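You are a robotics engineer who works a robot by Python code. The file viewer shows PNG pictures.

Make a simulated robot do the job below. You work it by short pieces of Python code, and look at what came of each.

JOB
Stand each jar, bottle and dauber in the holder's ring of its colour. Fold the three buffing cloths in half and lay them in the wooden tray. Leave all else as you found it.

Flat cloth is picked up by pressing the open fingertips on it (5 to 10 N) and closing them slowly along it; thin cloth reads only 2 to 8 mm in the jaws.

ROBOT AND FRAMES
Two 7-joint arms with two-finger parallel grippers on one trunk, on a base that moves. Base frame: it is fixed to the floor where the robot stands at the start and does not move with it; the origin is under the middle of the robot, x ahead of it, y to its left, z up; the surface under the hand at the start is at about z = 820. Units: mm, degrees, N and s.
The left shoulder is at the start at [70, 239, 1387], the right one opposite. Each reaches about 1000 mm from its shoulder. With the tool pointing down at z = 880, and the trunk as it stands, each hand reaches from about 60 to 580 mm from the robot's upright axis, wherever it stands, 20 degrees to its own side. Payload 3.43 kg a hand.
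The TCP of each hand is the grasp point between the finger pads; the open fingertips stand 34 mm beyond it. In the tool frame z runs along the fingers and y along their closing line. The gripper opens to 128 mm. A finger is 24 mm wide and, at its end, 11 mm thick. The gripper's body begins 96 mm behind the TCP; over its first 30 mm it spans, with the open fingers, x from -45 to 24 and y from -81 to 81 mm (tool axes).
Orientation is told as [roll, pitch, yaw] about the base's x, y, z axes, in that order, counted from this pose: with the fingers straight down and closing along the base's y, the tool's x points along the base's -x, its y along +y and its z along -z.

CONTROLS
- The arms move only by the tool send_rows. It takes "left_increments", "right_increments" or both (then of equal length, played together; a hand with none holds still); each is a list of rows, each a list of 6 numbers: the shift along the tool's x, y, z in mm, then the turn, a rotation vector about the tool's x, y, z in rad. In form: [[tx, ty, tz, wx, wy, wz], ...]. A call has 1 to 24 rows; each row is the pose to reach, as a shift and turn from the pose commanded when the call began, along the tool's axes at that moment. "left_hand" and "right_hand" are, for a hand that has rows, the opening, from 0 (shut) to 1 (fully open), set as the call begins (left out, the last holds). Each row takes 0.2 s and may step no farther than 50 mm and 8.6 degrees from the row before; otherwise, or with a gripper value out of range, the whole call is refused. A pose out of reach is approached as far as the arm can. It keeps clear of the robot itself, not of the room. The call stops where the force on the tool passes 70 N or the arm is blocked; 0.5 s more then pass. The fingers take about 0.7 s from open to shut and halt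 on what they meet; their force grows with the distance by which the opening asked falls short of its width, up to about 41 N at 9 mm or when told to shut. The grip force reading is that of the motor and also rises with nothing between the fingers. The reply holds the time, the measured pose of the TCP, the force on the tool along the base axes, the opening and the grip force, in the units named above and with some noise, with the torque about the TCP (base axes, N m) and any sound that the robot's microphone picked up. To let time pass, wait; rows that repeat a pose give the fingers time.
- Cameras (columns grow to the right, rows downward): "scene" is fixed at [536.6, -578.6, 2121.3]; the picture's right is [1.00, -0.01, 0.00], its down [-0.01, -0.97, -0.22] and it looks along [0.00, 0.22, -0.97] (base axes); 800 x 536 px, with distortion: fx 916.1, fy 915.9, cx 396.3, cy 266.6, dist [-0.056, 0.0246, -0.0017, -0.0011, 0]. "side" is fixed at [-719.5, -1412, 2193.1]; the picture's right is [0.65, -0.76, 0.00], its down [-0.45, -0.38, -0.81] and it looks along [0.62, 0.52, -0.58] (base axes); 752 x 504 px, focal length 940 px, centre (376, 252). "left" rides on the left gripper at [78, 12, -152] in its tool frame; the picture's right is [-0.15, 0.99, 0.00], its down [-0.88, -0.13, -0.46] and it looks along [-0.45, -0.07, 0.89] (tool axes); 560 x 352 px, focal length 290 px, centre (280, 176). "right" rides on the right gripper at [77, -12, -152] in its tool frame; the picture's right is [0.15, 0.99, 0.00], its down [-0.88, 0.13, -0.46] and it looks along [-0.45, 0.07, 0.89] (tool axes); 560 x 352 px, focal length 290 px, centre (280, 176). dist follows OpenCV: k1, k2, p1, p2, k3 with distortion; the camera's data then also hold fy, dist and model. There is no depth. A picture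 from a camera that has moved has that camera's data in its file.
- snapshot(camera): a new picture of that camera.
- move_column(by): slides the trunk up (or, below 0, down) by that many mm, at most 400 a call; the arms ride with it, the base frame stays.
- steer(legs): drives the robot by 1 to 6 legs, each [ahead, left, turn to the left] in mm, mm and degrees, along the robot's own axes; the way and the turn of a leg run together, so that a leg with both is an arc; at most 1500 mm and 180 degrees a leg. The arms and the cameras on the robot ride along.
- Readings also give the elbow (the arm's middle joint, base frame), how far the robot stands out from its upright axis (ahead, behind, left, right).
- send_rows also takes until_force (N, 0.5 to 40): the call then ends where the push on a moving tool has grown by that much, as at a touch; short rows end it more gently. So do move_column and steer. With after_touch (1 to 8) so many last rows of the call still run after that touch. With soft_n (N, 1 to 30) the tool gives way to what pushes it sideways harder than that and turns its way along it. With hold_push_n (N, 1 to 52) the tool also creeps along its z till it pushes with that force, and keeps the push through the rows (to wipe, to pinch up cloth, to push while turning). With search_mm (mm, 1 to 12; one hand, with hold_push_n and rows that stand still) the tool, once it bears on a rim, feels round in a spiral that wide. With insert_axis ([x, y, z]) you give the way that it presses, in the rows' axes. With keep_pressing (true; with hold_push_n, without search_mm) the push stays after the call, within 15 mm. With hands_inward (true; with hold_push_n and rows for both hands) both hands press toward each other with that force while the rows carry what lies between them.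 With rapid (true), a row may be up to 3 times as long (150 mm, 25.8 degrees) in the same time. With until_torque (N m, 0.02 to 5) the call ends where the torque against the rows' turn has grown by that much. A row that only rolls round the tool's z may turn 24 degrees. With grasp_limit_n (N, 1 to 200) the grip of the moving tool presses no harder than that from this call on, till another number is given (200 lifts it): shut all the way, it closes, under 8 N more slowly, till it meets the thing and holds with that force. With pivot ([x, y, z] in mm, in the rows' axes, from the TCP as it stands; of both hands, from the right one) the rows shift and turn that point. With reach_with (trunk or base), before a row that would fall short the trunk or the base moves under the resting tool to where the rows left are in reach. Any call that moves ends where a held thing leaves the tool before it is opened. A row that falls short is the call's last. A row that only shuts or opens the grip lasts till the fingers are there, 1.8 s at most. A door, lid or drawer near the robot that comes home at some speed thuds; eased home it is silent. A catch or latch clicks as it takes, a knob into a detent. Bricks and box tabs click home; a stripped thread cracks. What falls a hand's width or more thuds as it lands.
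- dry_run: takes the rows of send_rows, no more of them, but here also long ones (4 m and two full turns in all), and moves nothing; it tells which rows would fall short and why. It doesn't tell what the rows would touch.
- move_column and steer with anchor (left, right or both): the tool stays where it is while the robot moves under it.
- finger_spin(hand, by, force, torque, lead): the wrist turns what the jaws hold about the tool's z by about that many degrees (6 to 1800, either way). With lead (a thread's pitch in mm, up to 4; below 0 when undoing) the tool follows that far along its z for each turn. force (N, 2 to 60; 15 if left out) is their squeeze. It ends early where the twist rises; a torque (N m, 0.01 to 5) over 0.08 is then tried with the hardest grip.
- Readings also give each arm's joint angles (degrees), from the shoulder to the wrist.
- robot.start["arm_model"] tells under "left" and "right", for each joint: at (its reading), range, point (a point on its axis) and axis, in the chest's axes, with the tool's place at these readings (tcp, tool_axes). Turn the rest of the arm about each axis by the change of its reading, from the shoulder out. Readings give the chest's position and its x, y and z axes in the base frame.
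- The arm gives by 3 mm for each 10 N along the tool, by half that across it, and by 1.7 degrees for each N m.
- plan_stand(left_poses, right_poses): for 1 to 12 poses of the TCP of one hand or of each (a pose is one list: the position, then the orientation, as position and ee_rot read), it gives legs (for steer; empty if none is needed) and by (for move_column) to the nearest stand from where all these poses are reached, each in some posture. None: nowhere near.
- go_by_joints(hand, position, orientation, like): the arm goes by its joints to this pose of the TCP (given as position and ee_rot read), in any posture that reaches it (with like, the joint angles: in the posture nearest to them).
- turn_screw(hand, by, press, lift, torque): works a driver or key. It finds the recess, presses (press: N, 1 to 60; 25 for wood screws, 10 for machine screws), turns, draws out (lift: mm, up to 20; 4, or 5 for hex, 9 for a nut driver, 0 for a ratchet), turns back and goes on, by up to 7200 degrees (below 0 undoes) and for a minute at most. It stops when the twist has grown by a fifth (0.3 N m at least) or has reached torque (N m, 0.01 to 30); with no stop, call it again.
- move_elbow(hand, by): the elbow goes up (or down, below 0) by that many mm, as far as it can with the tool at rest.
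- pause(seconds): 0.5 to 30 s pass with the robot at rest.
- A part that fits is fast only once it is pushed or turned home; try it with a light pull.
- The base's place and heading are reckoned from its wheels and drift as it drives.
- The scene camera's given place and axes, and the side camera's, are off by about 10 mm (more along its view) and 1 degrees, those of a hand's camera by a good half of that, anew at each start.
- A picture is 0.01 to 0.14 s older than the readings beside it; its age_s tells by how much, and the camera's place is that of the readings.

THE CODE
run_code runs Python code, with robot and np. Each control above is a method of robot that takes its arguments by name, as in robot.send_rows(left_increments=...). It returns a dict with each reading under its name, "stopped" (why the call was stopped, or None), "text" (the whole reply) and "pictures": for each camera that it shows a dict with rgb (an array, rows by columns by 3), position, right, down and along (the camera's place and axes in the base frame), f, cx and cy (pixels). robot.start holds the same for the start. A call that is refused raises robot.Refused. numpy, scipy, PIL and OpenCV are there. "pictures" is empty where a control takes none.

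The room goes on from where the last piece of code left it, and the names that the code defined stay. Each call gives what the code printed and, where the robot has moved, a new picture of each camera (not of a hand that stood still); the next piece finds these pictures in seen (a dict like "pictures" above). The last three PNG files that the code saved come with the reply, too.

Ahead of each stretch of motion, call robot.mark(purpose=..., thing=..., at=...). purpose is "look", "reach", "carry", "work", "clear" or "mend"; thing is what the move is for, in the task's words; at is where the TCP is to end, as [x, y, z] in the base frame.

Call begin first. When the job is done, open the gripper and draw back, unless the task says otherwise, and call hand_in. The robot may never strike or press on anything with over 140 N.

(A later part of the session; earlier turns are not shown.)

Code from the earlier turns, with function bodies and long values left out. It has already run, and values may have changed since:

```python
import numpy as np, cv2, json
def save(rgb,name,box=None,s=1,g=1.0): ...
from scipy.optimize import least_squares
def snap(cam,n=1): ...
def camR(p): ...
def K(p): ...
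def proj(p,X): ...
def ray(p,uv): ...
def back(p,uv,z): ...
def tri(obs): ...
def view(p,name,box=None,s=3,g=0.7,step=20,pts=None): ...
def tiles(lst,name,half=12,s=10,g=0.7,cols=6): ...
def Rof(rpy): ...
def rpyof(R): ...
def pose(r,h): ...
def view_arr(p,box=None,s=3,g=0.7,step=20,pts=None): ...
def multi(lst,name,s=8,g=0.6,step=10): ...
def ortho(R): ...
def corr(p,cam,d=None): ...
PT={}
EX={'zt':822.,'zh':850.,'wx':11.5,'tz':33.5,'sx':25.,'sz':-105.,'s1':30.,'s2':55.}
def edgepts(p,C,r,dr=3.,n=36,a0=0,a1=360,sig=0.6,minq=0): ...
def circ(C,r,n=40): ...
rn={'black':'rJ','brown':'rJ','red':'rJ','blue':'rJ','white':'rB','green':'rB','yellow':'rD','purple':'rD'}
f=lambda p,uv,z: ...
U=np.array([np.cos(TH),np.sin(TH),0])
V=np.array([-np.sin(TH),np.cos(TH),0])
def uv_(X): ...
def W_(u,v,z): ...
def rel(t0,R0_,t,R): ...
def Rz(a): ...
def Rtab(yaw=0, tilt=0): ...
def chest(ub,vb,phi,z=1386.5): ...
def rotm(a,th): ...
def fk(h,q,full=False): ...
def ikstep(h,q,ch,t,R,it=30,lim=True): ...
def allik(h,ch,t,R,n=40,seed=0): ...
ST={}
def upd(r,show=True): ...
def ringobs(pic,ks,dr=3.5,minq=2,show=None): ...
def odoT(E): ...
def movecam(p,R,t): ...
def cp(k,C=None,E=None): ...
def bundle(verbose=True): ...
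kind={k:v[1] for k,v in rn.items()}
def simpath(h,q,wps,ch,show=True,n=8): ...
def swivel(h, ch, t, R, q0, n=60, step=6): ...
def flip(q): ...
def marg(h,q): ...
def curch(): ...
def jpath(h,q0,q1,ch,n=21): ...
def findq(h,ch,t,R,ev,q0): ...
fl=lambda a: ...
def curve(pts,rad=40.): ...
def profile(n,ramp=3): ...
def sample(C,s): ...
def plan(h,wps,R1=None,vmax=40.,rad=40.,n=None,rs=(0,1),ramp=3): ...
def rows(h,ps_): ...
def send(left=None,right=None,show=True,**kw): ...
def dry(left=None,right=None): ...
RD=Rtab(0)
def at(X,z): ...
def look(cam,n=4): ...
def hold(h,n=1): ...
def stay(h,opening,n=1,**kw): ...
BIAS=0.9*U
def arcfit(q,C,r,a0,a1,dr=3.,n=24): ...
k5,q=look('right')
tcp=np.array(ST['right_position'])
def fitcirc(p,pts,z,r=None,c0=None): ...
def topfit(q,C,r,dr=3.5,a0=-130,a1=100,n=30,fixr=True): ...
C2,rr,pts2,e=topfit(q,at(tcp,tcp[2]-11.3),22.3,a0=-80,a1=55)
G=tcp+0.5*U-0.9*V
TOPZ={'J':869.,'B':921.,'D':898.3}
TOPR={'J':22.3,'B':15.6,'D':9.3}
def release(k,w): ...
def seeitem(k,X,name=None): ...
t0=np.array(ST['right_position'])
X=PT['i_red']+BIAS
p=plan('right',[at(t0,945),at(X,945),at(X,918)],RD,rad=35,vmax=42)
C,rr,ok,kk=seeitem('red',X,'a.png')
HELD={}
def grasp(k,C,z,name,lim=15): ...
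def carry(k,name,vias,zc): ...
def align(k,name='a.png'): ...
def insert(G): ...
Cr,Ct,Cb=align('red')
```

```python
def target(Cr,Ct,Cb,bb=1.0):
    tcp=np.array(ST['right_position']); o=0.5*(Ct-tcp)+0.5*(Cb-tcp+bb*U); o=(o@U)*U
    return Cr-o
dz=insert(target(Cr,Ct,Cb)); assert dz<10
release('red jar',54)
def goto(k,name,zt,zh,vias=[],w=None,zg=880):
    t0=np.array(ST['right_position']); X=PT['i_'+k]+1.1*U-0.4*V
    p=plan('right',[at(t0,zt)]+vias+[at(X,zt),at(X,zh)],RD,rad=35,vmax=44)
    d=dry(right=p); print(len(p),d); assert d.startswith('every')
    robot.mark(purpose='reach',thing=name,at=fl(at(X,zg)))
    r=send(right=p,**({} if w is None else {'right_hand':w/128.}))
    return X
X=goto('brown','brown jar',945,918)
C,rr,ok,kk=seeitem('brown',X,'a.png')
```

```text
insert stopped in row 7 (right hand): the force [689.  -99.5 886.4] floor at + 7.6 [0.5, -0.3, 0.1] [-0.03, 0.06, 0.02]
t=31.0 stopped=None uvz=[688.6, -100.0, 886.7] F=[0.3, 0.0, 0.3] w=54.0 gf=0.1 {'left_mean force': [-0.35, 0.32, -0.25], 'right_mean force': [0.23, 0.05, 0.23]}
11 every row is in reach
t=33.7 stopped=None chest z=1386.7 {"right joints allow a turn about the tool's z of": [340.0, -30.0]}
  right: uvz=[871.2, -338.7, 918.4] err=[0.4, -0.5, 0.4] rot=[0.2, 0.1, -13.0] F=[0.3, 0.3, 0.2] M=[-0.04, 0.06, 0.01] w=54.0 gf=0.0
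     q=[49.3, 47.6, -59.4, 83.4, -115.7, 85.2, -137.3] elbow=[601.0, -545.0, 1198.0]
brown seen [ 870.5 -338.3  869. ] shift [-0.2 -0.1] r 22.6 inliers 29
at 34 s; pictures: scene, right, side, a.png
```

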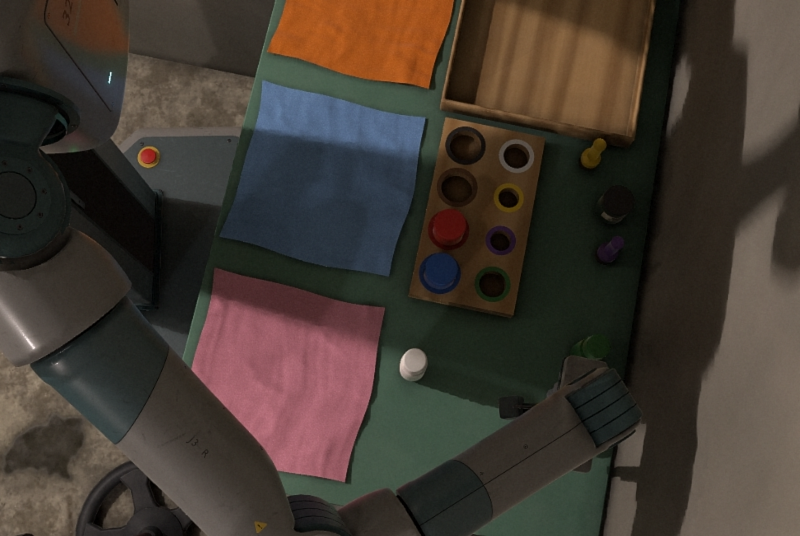

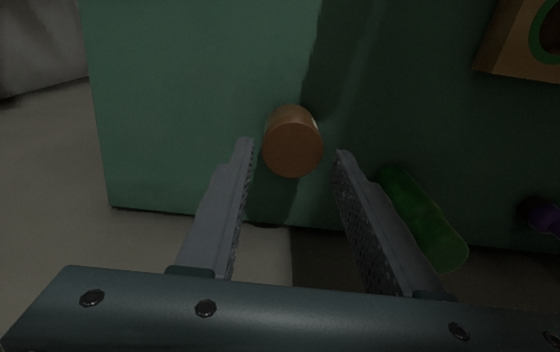

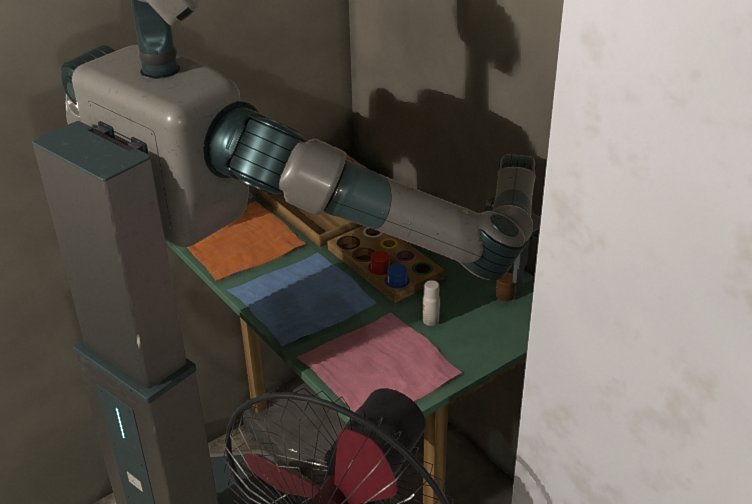

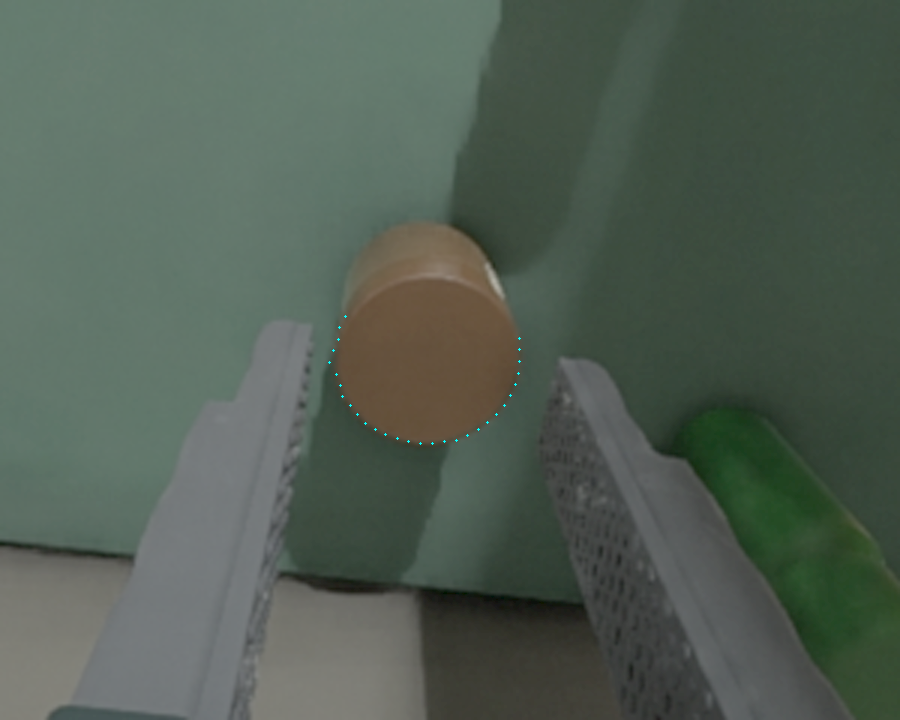

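```python
grasp('brown',C,879.5,'brown jar'); assert 41<HELD['w']<46
r=carry('brown','brown jar',[],953)
Cr,Ct,Cb=align('brown')
```

```text
t=34.7 stopped=None chest z=1386.7 {"right joints allow a turn about the tool's z of": [340.0, -30.0]}
  right: uvz=[870.3, -338.1, 878.8] err=[-0.2, 0.2, -0.7] rot=[-0.3, 0.0, -12.6] F=[0.3, -0.3, 0.3] M=[0.04, 0.04, -0.01] w=54.0 gf=0.0
     q=[47.4, 45.7, -60.9, 79.6, -117.6, 81.5, -138.8] elbow=[600.0, -534.0, 1182.0]
t=36.1 stopped=None uvz=[870.3, -338.6, 879.3] F=[-0.4, 0.8, 0.9] w=44.0 gf=12.4 {'left_mean force': [-0.3, 0.57, -0.54], 'right_mean force': [0.26, 0.34, 0.58]}
15 every row is in reach
t=40.1 stopped=None chest z=1386.3 {"right joints allow a turn about the tool's z of": [280.0, -90.0]}
  right: uvz=[688.6, -32.5, 909.5] err=[0.4, 1.5, -1.3] rot=[0.1, -0.2, -13.1] F=[0.1, 0.1, -0.7] M=[-0.01, 0.01, 0.02] w=44.0 gf=12.5
     q=[48.6, 21.9, -72.2, 102.7, -127.6, 97.2, -94.7] elbow=[630.0, -367.0, 1123.0]
ring [688.  -34.5 843.9] vs model [ 0.8 -0.5] rel [-0.5 -2. ] 0.1 | top rel [0.8 0.1] 0.03 | bottom rel [-0.4  0. ] 0.09 off 0.2
at 40 s; pictures: scene, right, side, a.png
```

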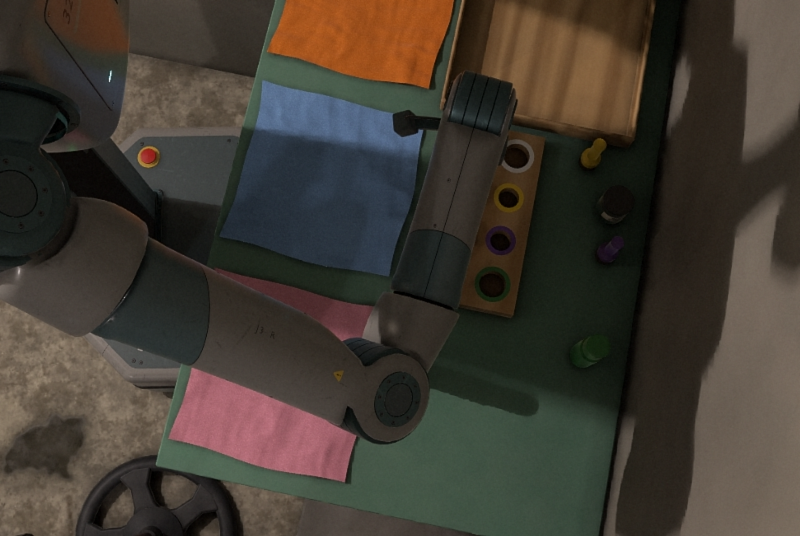

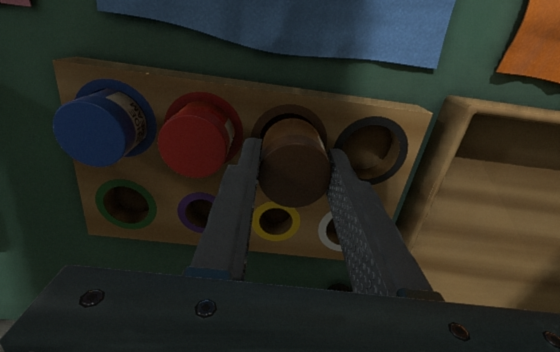

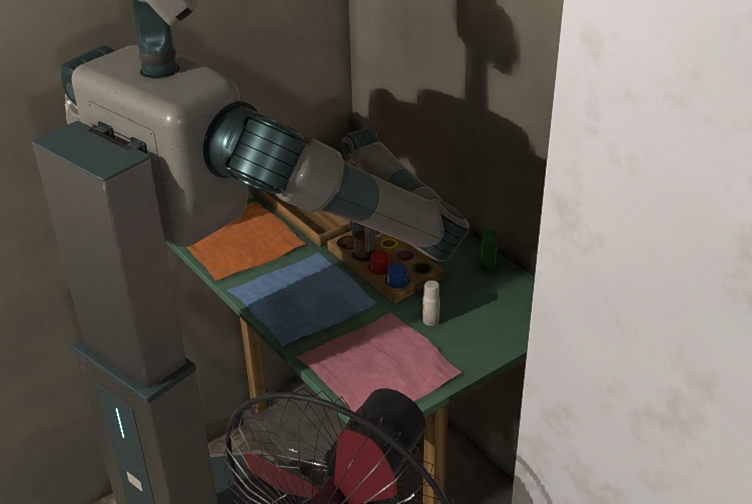

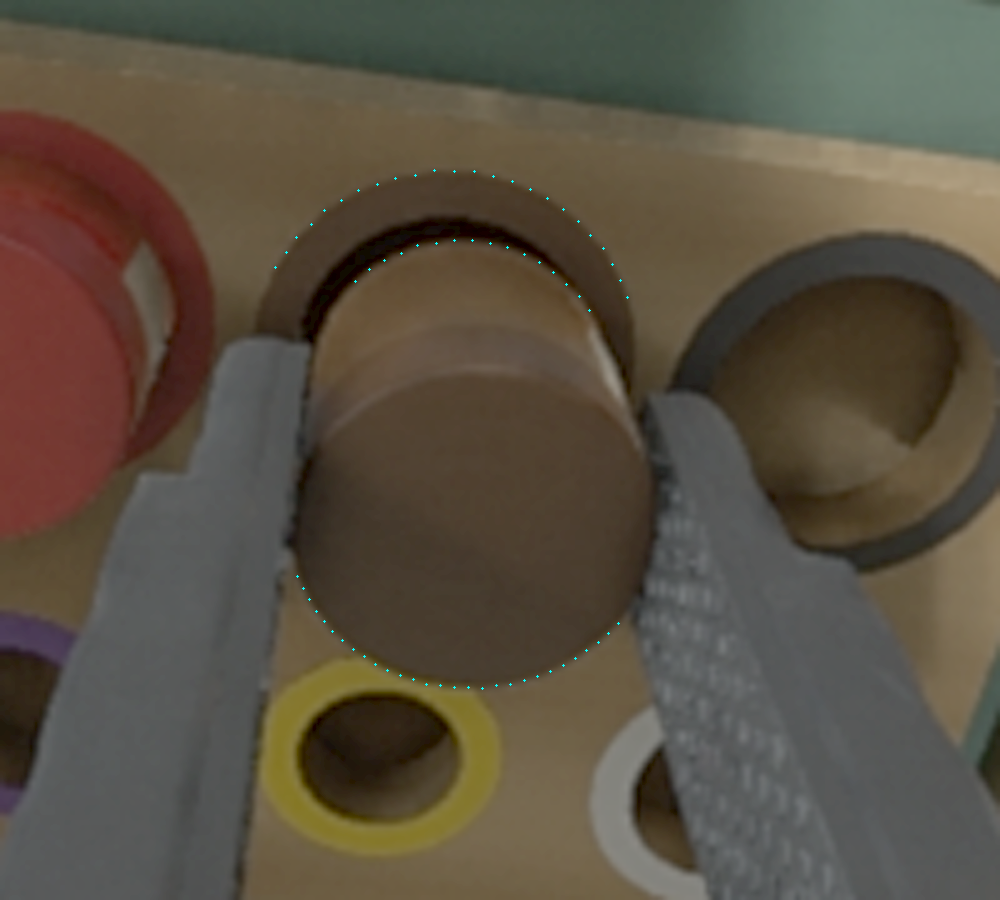

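```python
dz=insert(target(Cr,Ct,Cb)); assert dz<10
release('brown jar',54)
X=goto('black','black jar',950,918)
C,rr,ok,kk=seeitem('black',X,'a.png')
```

```text
insert stopped in row 7 (right hand): the force [687.6 -34.7 886.9] floor at + 7.6 [0.1, -0.5, 0.3] [0.02, 0.05, -0.01]
t=42.9 stopped=None uvz=[687.5, -35.2, 887.0] F=[0.1, -0.1, 0.7] w=53.9 gf=0.1 {'left_mean force': [-0.33, 0.55, -0.04], 'right_mean force': [0.24, -0.14, 0.35]}
10 every row is in reach
t=45.4 stopped=None chest z=1386.0 {"right joints allow a turn about the tool's z of": [320.0, -40.0]}
  right: uvz=[917.6, -13.4, 918.1] err=[0.8, -0.0, 0.1] rot=[0.1, 0.0, -12.7] F=[0.4, 0.2, 0.0] M=[-0.03, 0.07, 0.01] w=53.9 gf=0.0
     q=[63.3, 8.6, -69.2, 50.0, -120.5, 84.5, -129.3] elbow=[681.0, -256.0, 1204.0]
black seen [917.1 -12.9 869. ] shift [0.4 0.4] r 22.2 inliers 24
at 45 s; pictures: scene, right, side, a.png
```

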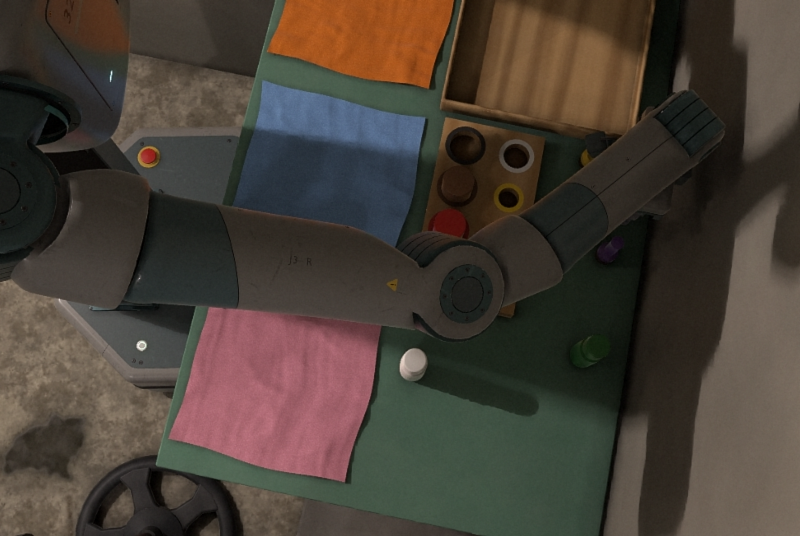

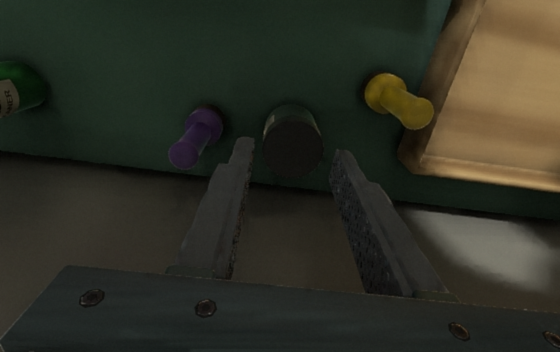

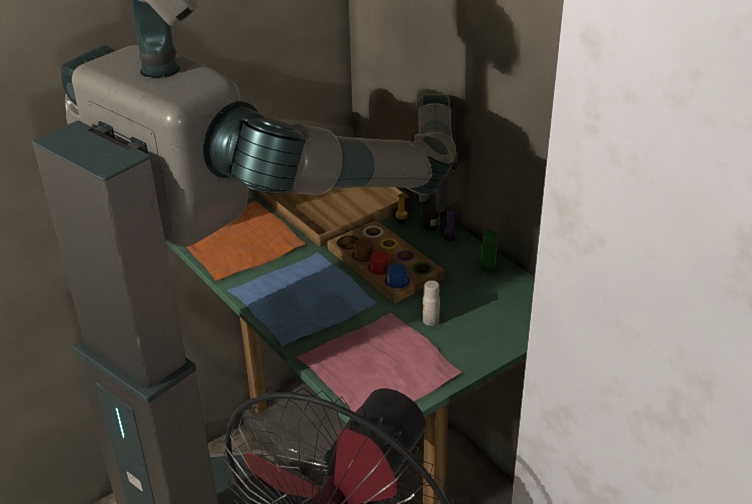

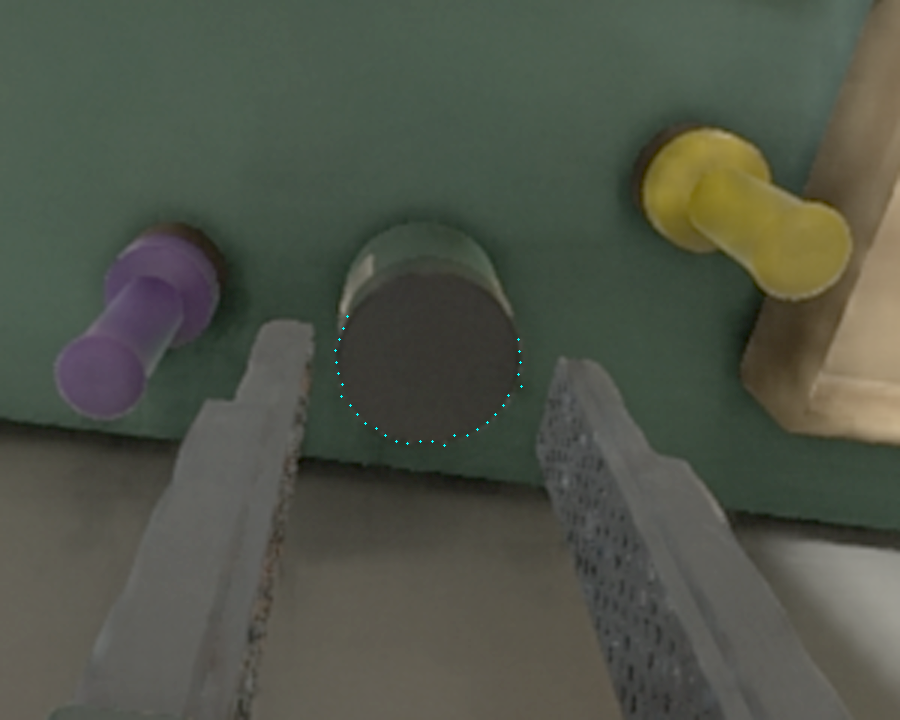

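```python
grasp('black',C,879.5,'black jar'); assert 41<HELD['w']<46
r=carry('black','black jar',[],948)
Cr,Ct,Cb=align('black')
```

```text
t=46.4 stopped=None chest z=1386.0 {"right joints allow a turn about the tool's z of": [320.0, -40.0]}
  right: uvz=[916.7, -12.2, 879.0] err=[-0.4, 0.7, -0.5] rot=[0.0, 0.0, -13.2] F=[-0.1, 0.4, 0.1] M=[-0.06, 0.0, 0.01] w=53.9 gf=0.0
     q=[61.6, 6.3, -70.3, 43.5, -120.9, 80.0, -131.7] elbow=[672.0, -240.0, 1192.0]
t=47.9 stopped=None uvz=[917.1, -12.7, 879.5] F=[-1.2, 0.7, 0.9] w=43.8 gf=11.7 {'left_mean force': [-0.36, 0.56, -0.05], 'right_mean force': [-0.35, 0.18, 0.4]}
12 every row is in reach
t=50.8 stopped=None chest z=1386.6 {"right joints allow a turn about the tool's z of": [290.0, -90.0]}
  right: uvz=[687.6, 30.8, 909.7] err=[-0.6, -0.1, -1.3] rot=[0.3, -0.2, -12.7] F=[0.3, 0.3, -0.9] M=[-0.04, 0.06, 0.0] w=43.8 gf=12.4
     q=[50.7, 14.0, -73.9, 95.4, -128.1, 96.8, -93.8] elbow=[636.0, -306.0, 1126.0]
ring [688.2  30.7 843.9] vs model [ 1.1 -0.2] rel [ 0.6 -0.1] 0.07 | top rel [0.2 0.3] 0.1 | bottom rel [-0.7  0.4] 0.08 off 0.0
at 51 s; pictures: scene, right, side, a.png
```

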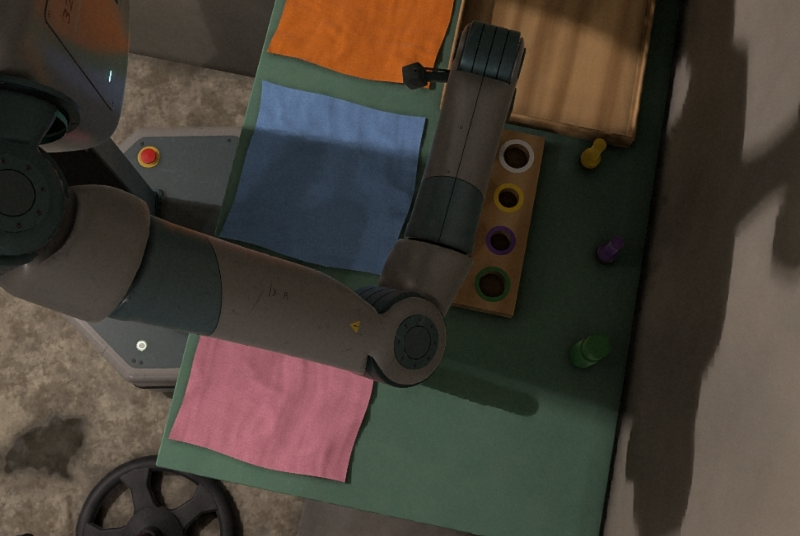

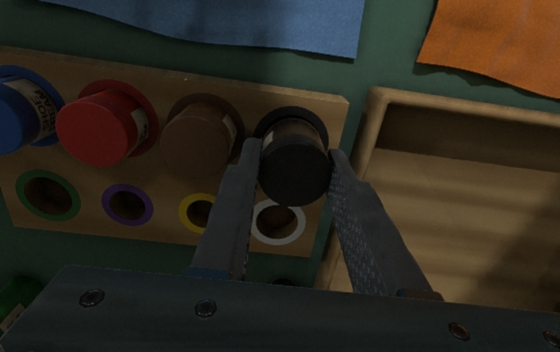

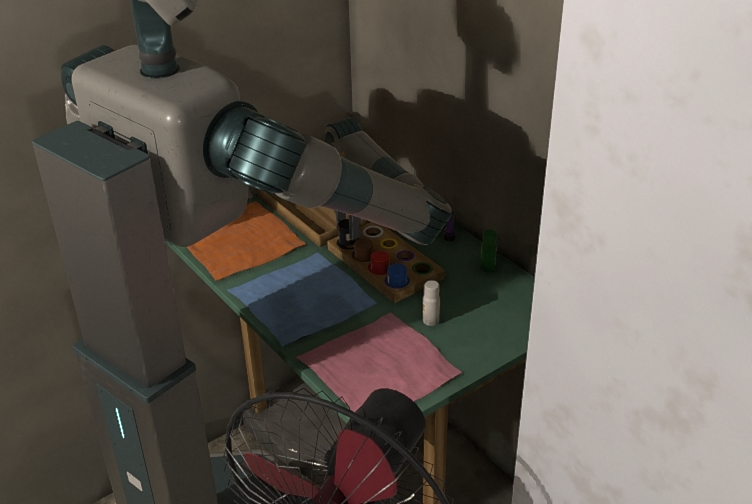

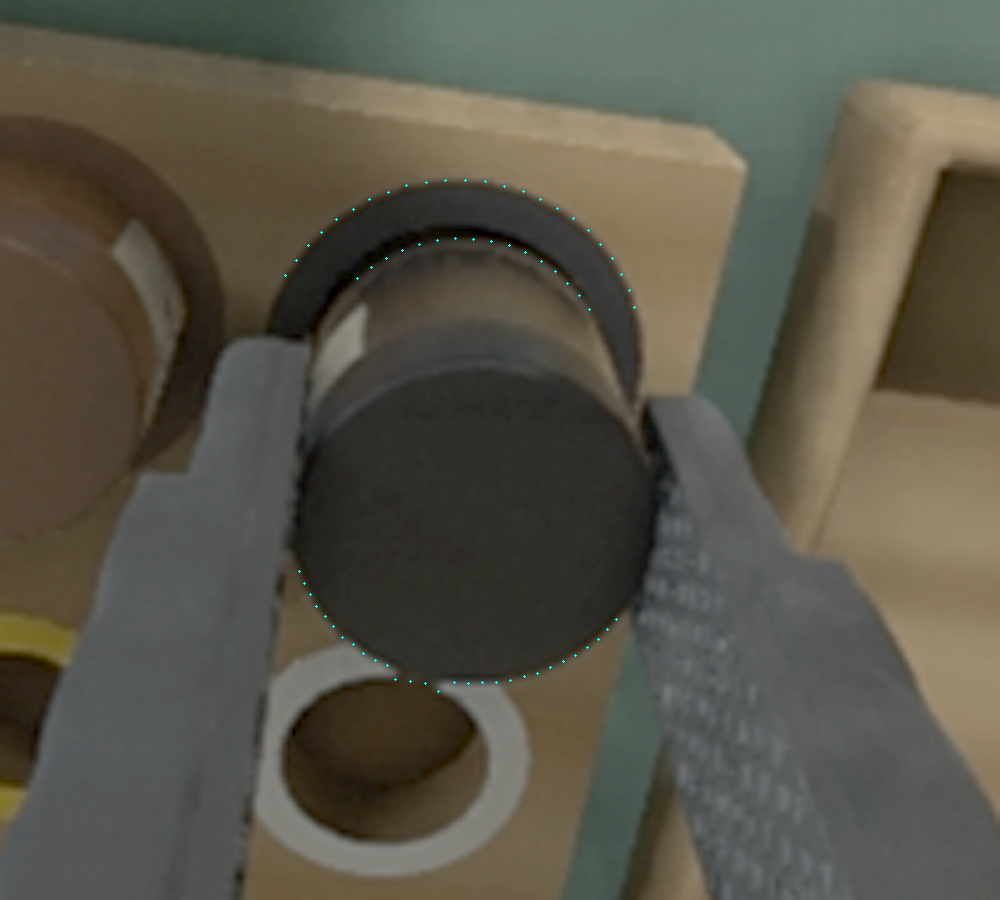

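```python
dz=insert(target(Cr,Ct,Cb)); assert dz<10
release('black jar',54)
X=goto('yellow','yellow dauber',965,945,zg=896)
C,rr,ok,kk=seeitem('yellow',X,'a.png')
```

```text
insert stopped in row 7 (right hand): the force [688.   30.1 887. ] floor at + 7.5 [0.2, 0.5, 0.4] [0.01, 0.03, 0.0]
t=53.3 stopped=None uvz=[687.8, 30.6, 886.9] F=[0.0, 0.0, 0.6] w=53.8 gf=0.1 {'left_mean force': [-0.8, 0.44, 0.43], 'right_mean force': [0.04, 0.15, 0.39]}
9 every row is in reach
t=55.5 stopped=None chest z=1386.8 {"right joints allow a turn about the tool's z of": [310.0, -50.0]}
  right: uvz=[872.9, 51.6, 945.0] err=[0.5, -0.1, 0.0] rot=[0.2, 0.1, -13.0] F=[-0.2, 0.3, 0.2] M=[-0.05, -0.03, 0.02] w=53.8 gf=0.1
     q=[64.0, 5.0, -70.6, 56.3, -120.5, 88.3, -119.7] elbow=[678.0, -229.0, 1209.0]
yellow seen [872.3  52.3 898.3] shift [-0.1  0.6] r 9.5 inliers 30
at 56 s; pictures: scene, right, side, a.png
```

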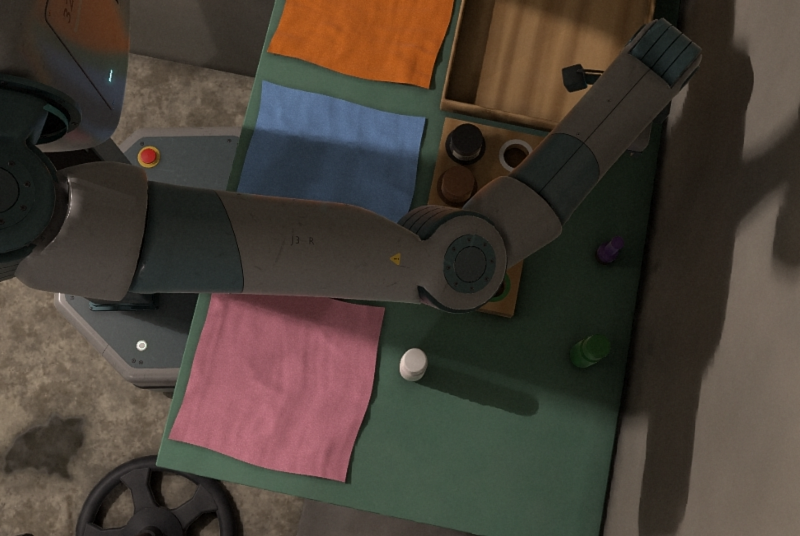

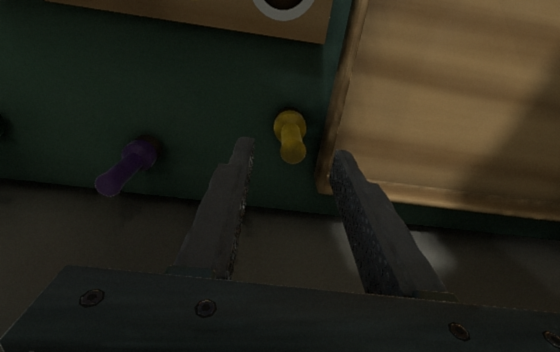

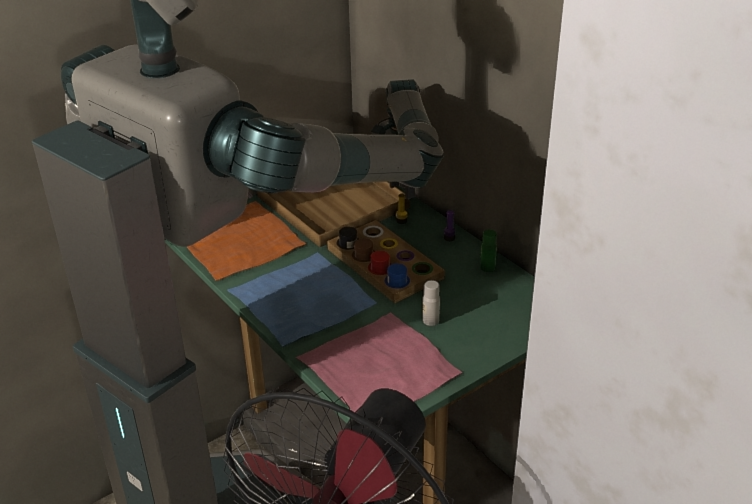

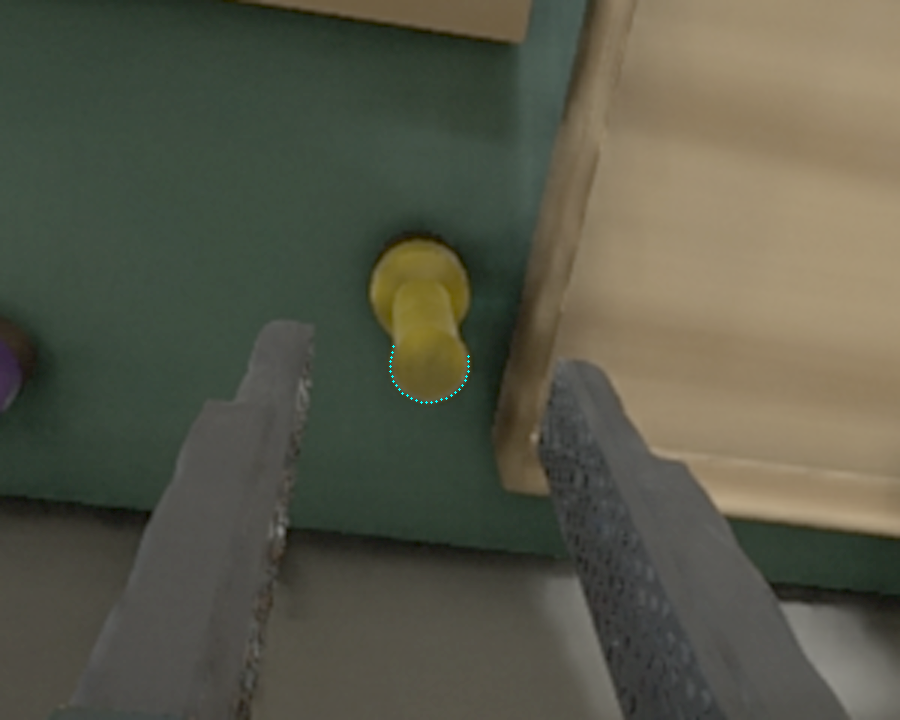

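```python
def grasp(k,C,z,name,lim=15,w=None):
    p=plan('right',[at(C,ST['right_position'][2]-10),at(C,z)],RD,rad=8,vmax=25,ramp=2)
    r=send(right=p,**({} if w is None else {'right_hand':w/128.})); assert r['stopped'] is None and np.abs(r['right_force']).max()<3
    r=stay('right',0.0,grasp_limit_n=lim)
    tcp=np.array(ST['right_position']); HELD.update(k=k,z=tcp[2],off=(C-tcp)@U,w=r['right_grip_width'])
grasp('yellow',C,898,'yellow dauber',w=34); assert 12<HELD['w']<21
r=carry('yellow','yellow dauber',[],948)
Cr,Ct,Cb=align('yellow')
```

```text
t=56.5 stopped=None chest z=1386.8 {"right joints allow a turn about the tool's z of": [310.0, -50.0]}
  right: uvz=[872.0, 53.1, 898.0] err=[-0.2, 0.7, 0.0] rot=[-0.2, 0.0, -12.6] F=[-0.1, -0.1, 0.1] M=[0.02, 0.0, 0.0] w=41.2 gf=0.0
     q=[61.9, 2.8, -72.5, 49.9, -121.6, 83.2, -122.6] elbow=[666.0, -214.0, 1193.0]
t=59.5 stopped=None uvz=[871.9, 52.7, 897.5] F=[0.2, 0.0, 0.1] w=17.2 gf=12.3 {'left_mean force': [-0.57, 0.16, 0.07], 'right_mean force': [0.01, -0.13, 0.21]}
8 every row is in reach
t=62.1 stopped=None chest z=1386.6 {"right joints allow a turn about the tool's z of": [300.0, -70.0]}
  right: uvz=[763.6, -35.4, 929.2] err=[-0.2, -1.3, 0.2] rot=[0.2, 0.2, -13.1] F=[0.2, 0.1, -0.1] M=[-0.01, 0.03, 0.01] w=17.2 gf=11.7
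     q=[54.1, 21.4, -70.5, 92.0, -122.9, 94.8, -103.5] elbow=[654.0, -359.0, 1156.0]
ring [764.2 -34.3 843.9] vs model [ 1.2 -0.3] rel [0.6 1. ] 0.09 | top rel [-0.3  0. ] 0.11 | bottom rel [-1.1 -2.2] 0.41 off 0.4
at 62 s; pictures: scene, right, side, a.png
```

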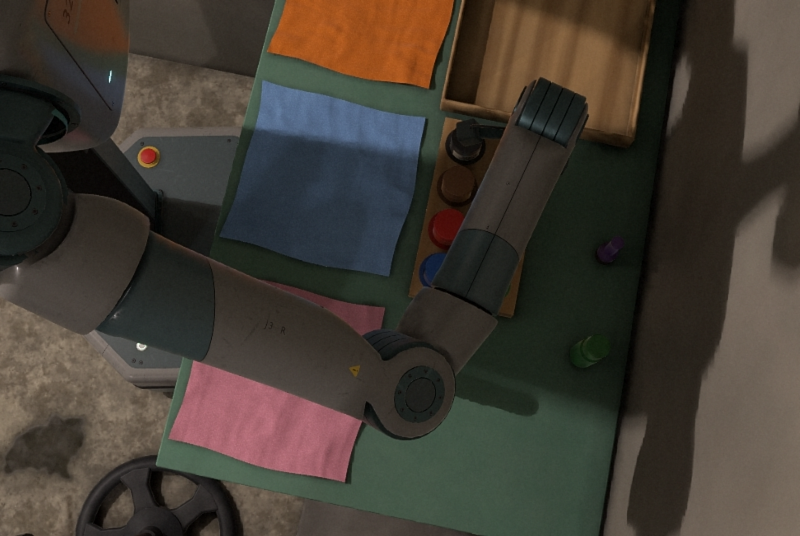

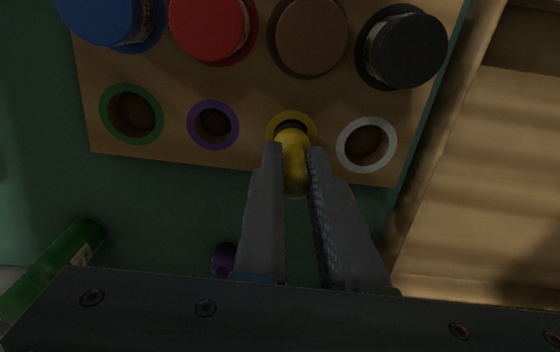

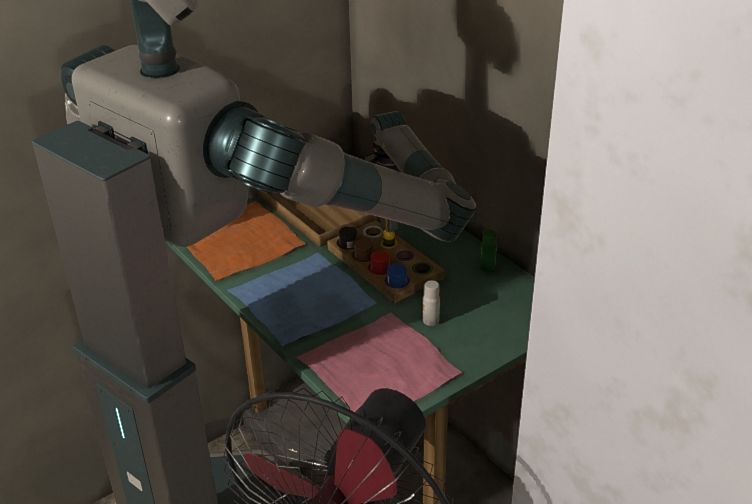

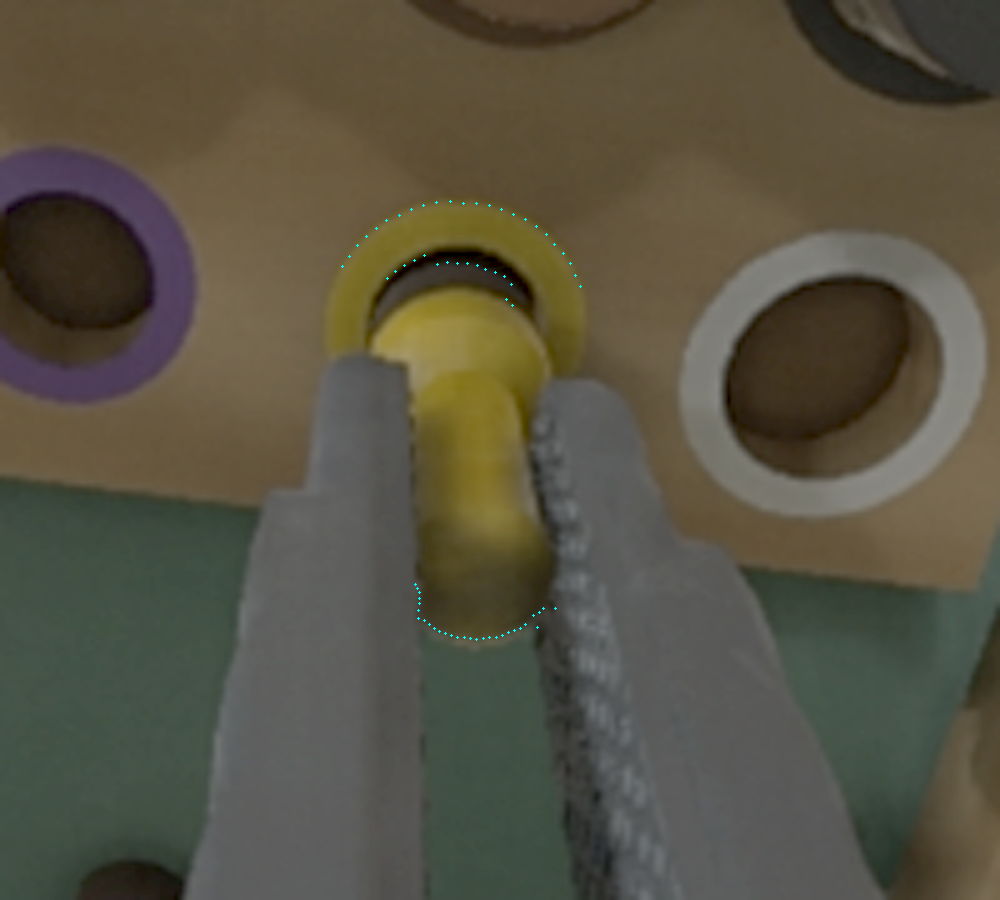

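```python
dz=insert(Cr-0.3*U); assert dz<10
release('yellow dauber',34)
X=goto('purple','purple dauber',975,945,zg=898)
C,rr,ok,kk=seeitem('purple',X,'a.png')
```

```text
insert stopped in row 7 (right hand): the force [764.1 -33.2 905.1] floor at + 7.6 [0.0, 0.2, 0.5] [0.0, 0.0, 0.0]
t=64.9 stopped=None uvz=[764.2, -34.0, 905.1] F=[0.0, 0.2, 0.4] w=34.2 gf=0.2 {'left_mean force': [-0.38, 0.31, -0.01], 'right_mean force': [-0.06, -0.02, 0.45]}
9 every row is in reach
t=67.2 stopped=None chest z=1387.0 {"right joints allow a turn about the tool's z of": [320.0, -40.0]}
  right: uvz=[917.9, -82.8, 945.4] err=[-0.3, 0.4, 0.4] rot=[-0.1, 0.0, -12.9] F=[0.0, 0.5, 0.3] M=[-0.08, 0.0, 0.02] w=34.2 gf=0.0
     q=[63.2, 18.9, -69.1, 62.7, -117.7, 87.9, -127.4] elbow=[686.0, -333.0, 1211.0]
purple seen [919.1 -83.4 898.3] shift [ 0.9 -0.2] r 9.2 inliers 26
at 67 s; pictures: scene, right, side, a.png
```

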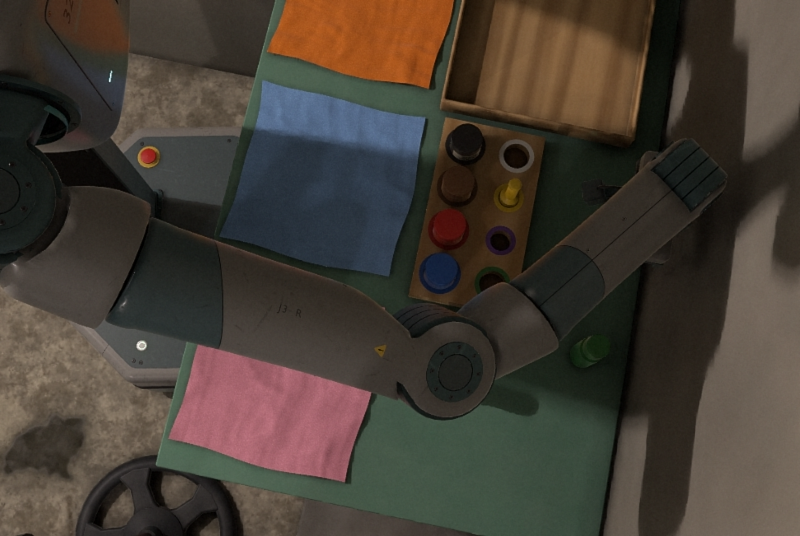

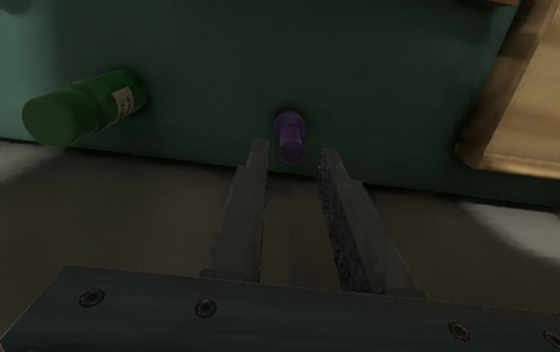

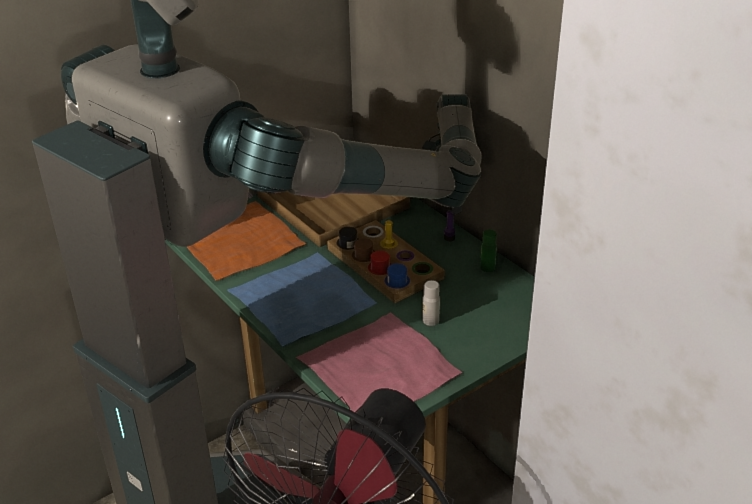

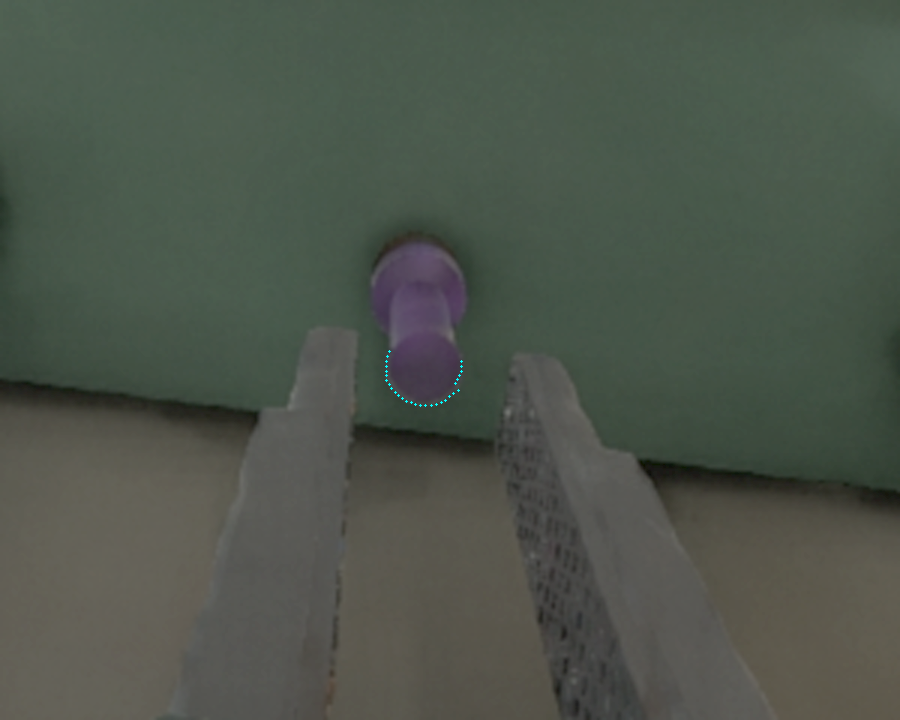

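```python
grasp('purple',C-0.3*U,898,'purple dauber'); assert 12<HELD['w']<21
r=carry('purple','purple dauber',[],948)
Cr,Ct,Cb=align('purple')
```

```text
t=68.2 stopped=None chest z=1387.0 {"right joints allow a turn about the tool's z of": [320.0, -40.0]}
  right: uvz=[919.1, -83.3, 897.5] err=[0.4, 0.2, -0.5] rot=[-0.1, -0.1, -12.9] F=[0.2, 0.2, 0.1] M=[-0.02, 0.04, 0.0] w=34.2 gf=0.0
     q=[60.9, 16.9, -70.5, 56.8, -118.9, 82.8, -130.1] elbow=[679.0, -319.0, 1193.0]
t=70.2 stopped=None uvz=[919.3, -83.1, 897.8] F=[0.3, 0.5, 0.7] w=17.2 gf=11.9 {'left_mean force': [-0.34, 0.21, -0.06], 'right_mean force': [0.11, 0.23, 0.21]}
9 every row is in reach
t=72.5 stopped=None chest z=1385.7 {"right joints allow a turn about the tool's z of": [300.0, -70.0]}
  right: uvz=[764.6, -99.7, 929.7] err=[-0.1, -0.8, 0.4] rot=[0.1, 0.1, -13.0] F=[0.0, 0.1, 0.2] M=[0.0, -0.01, 0.0] w=17.2 gf=12.3
     q=[53.0, 29.6, -70.0, 98.1, -121.4, 93.7, -105.2] elbow=[645.0, -419.0, 1162.0]
ring [764.6 -99.2 843.8] vs model [ 1.5 -0.3] rel [-0.   0.5] 0.08 | top rel [-0.8  0.5] 0.18 | bottom rel [-1.6  0.8] 0.13 off -0.5
at 73 s; pictures: scene, right, side, a.png
```

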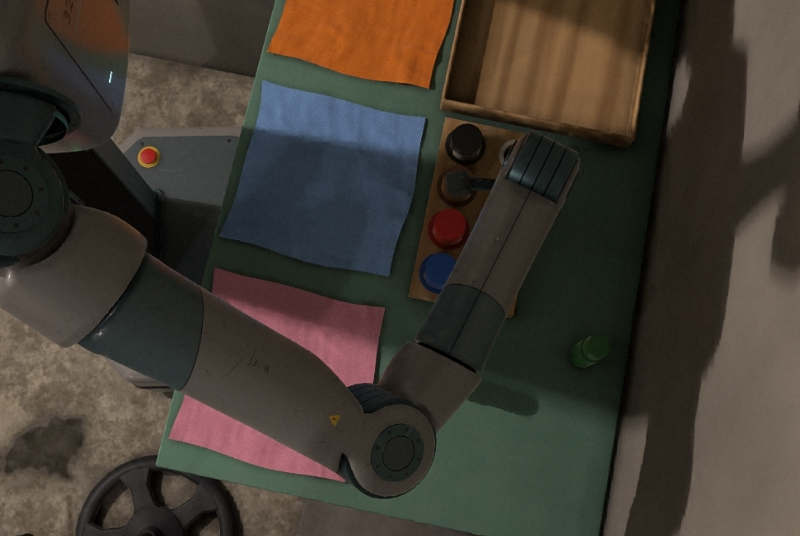

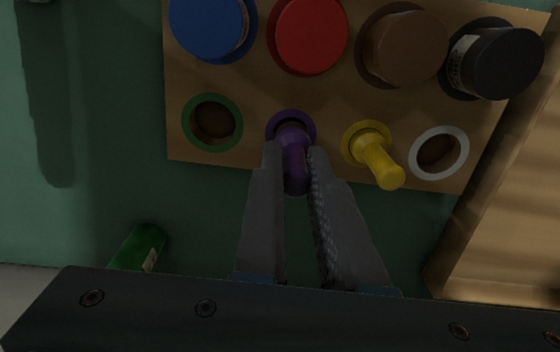

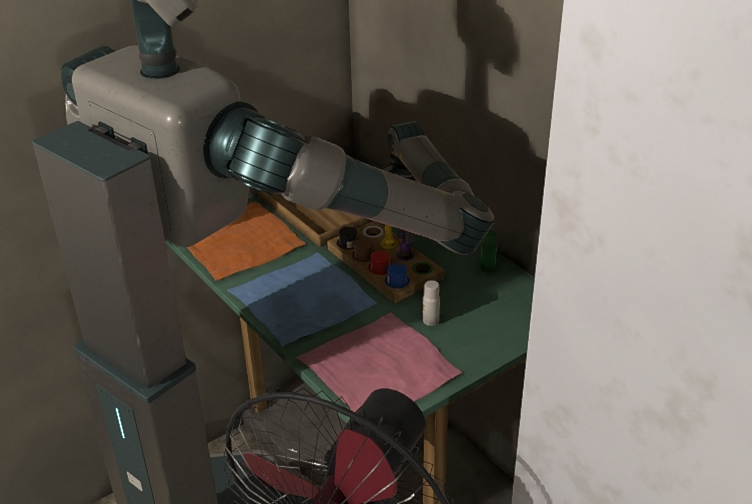

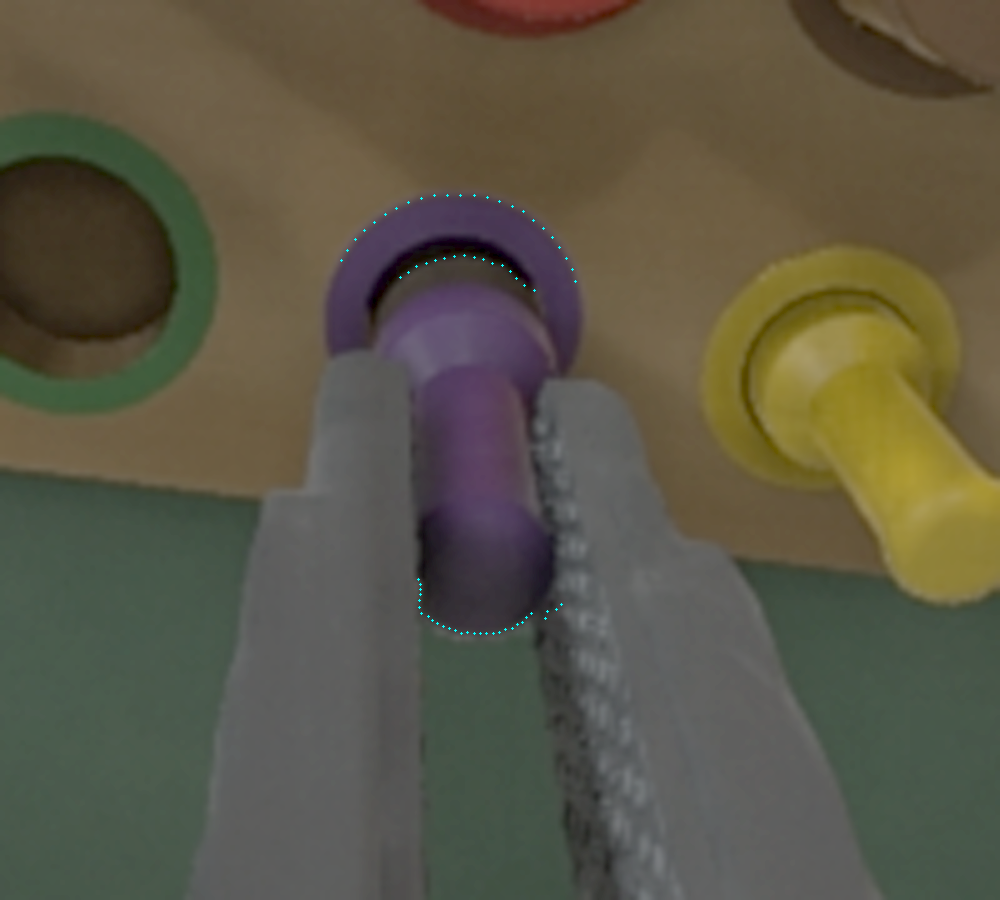

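```python
dz=insert(Cr+0.2*U-0.2*V); assert dz<10
release('purple dauber',48)
X=goto('green','green bottle',988,968,zg=900)
C,rr,ok,kk=seeitem('green',X,'a.png')
q=cp(kk); Cb,rb,pts,e=topfit(q,at(X,821),17.3,2.5,a0=110,a1=225,n=20); print('foot',uv_(Cb).round(1),np.median(abs(e)))
```

```text
insert stopped in row 7 (right hand): the force [765.2 -99.3 905.1] floor at + 7.3 [0.0, 0.5, 0.9] [0.0, -0.03, 0.0]
t=75.3 stopped=None uvz=[764.5, -99.5, 905.1] F=[-0.1, 0.1, 0.2] w=48.2 gf=0.1 {'left_mean force': [-0.54, -0.22, -0.05], 'right_mean force': [-0.1, 0.27, 0.25]}
10 every row is in reach
t=77.8 stopped=None chest z=1386.3 {"right joints allow a turn about the tool's z of": [330.0, -40.0]}
  right: uvz=[910.5, -235.2, 968.8] err=[0.1, -1.0, 0.8] rot=[-0.1, 0.1, -12.9] F=[0.1, 0.4, 0.5] M=[-0.06, 0.02, -0.01] w=48.2 gf=0.0
     q=[60.7, 37.1, -66.1, 77.2, -113.6, 89.7, -131.8] elbow=[660.0, -467.0, 1222.0]
green seen [ 911.1 -233.7  921. ] shift [0.6 0.5] r 15.4 inliers 24
foot [ 909.2 -233.8  821. ] 0.20271927228778885
at 78 s; pictures: scene, right, side, a.png
```

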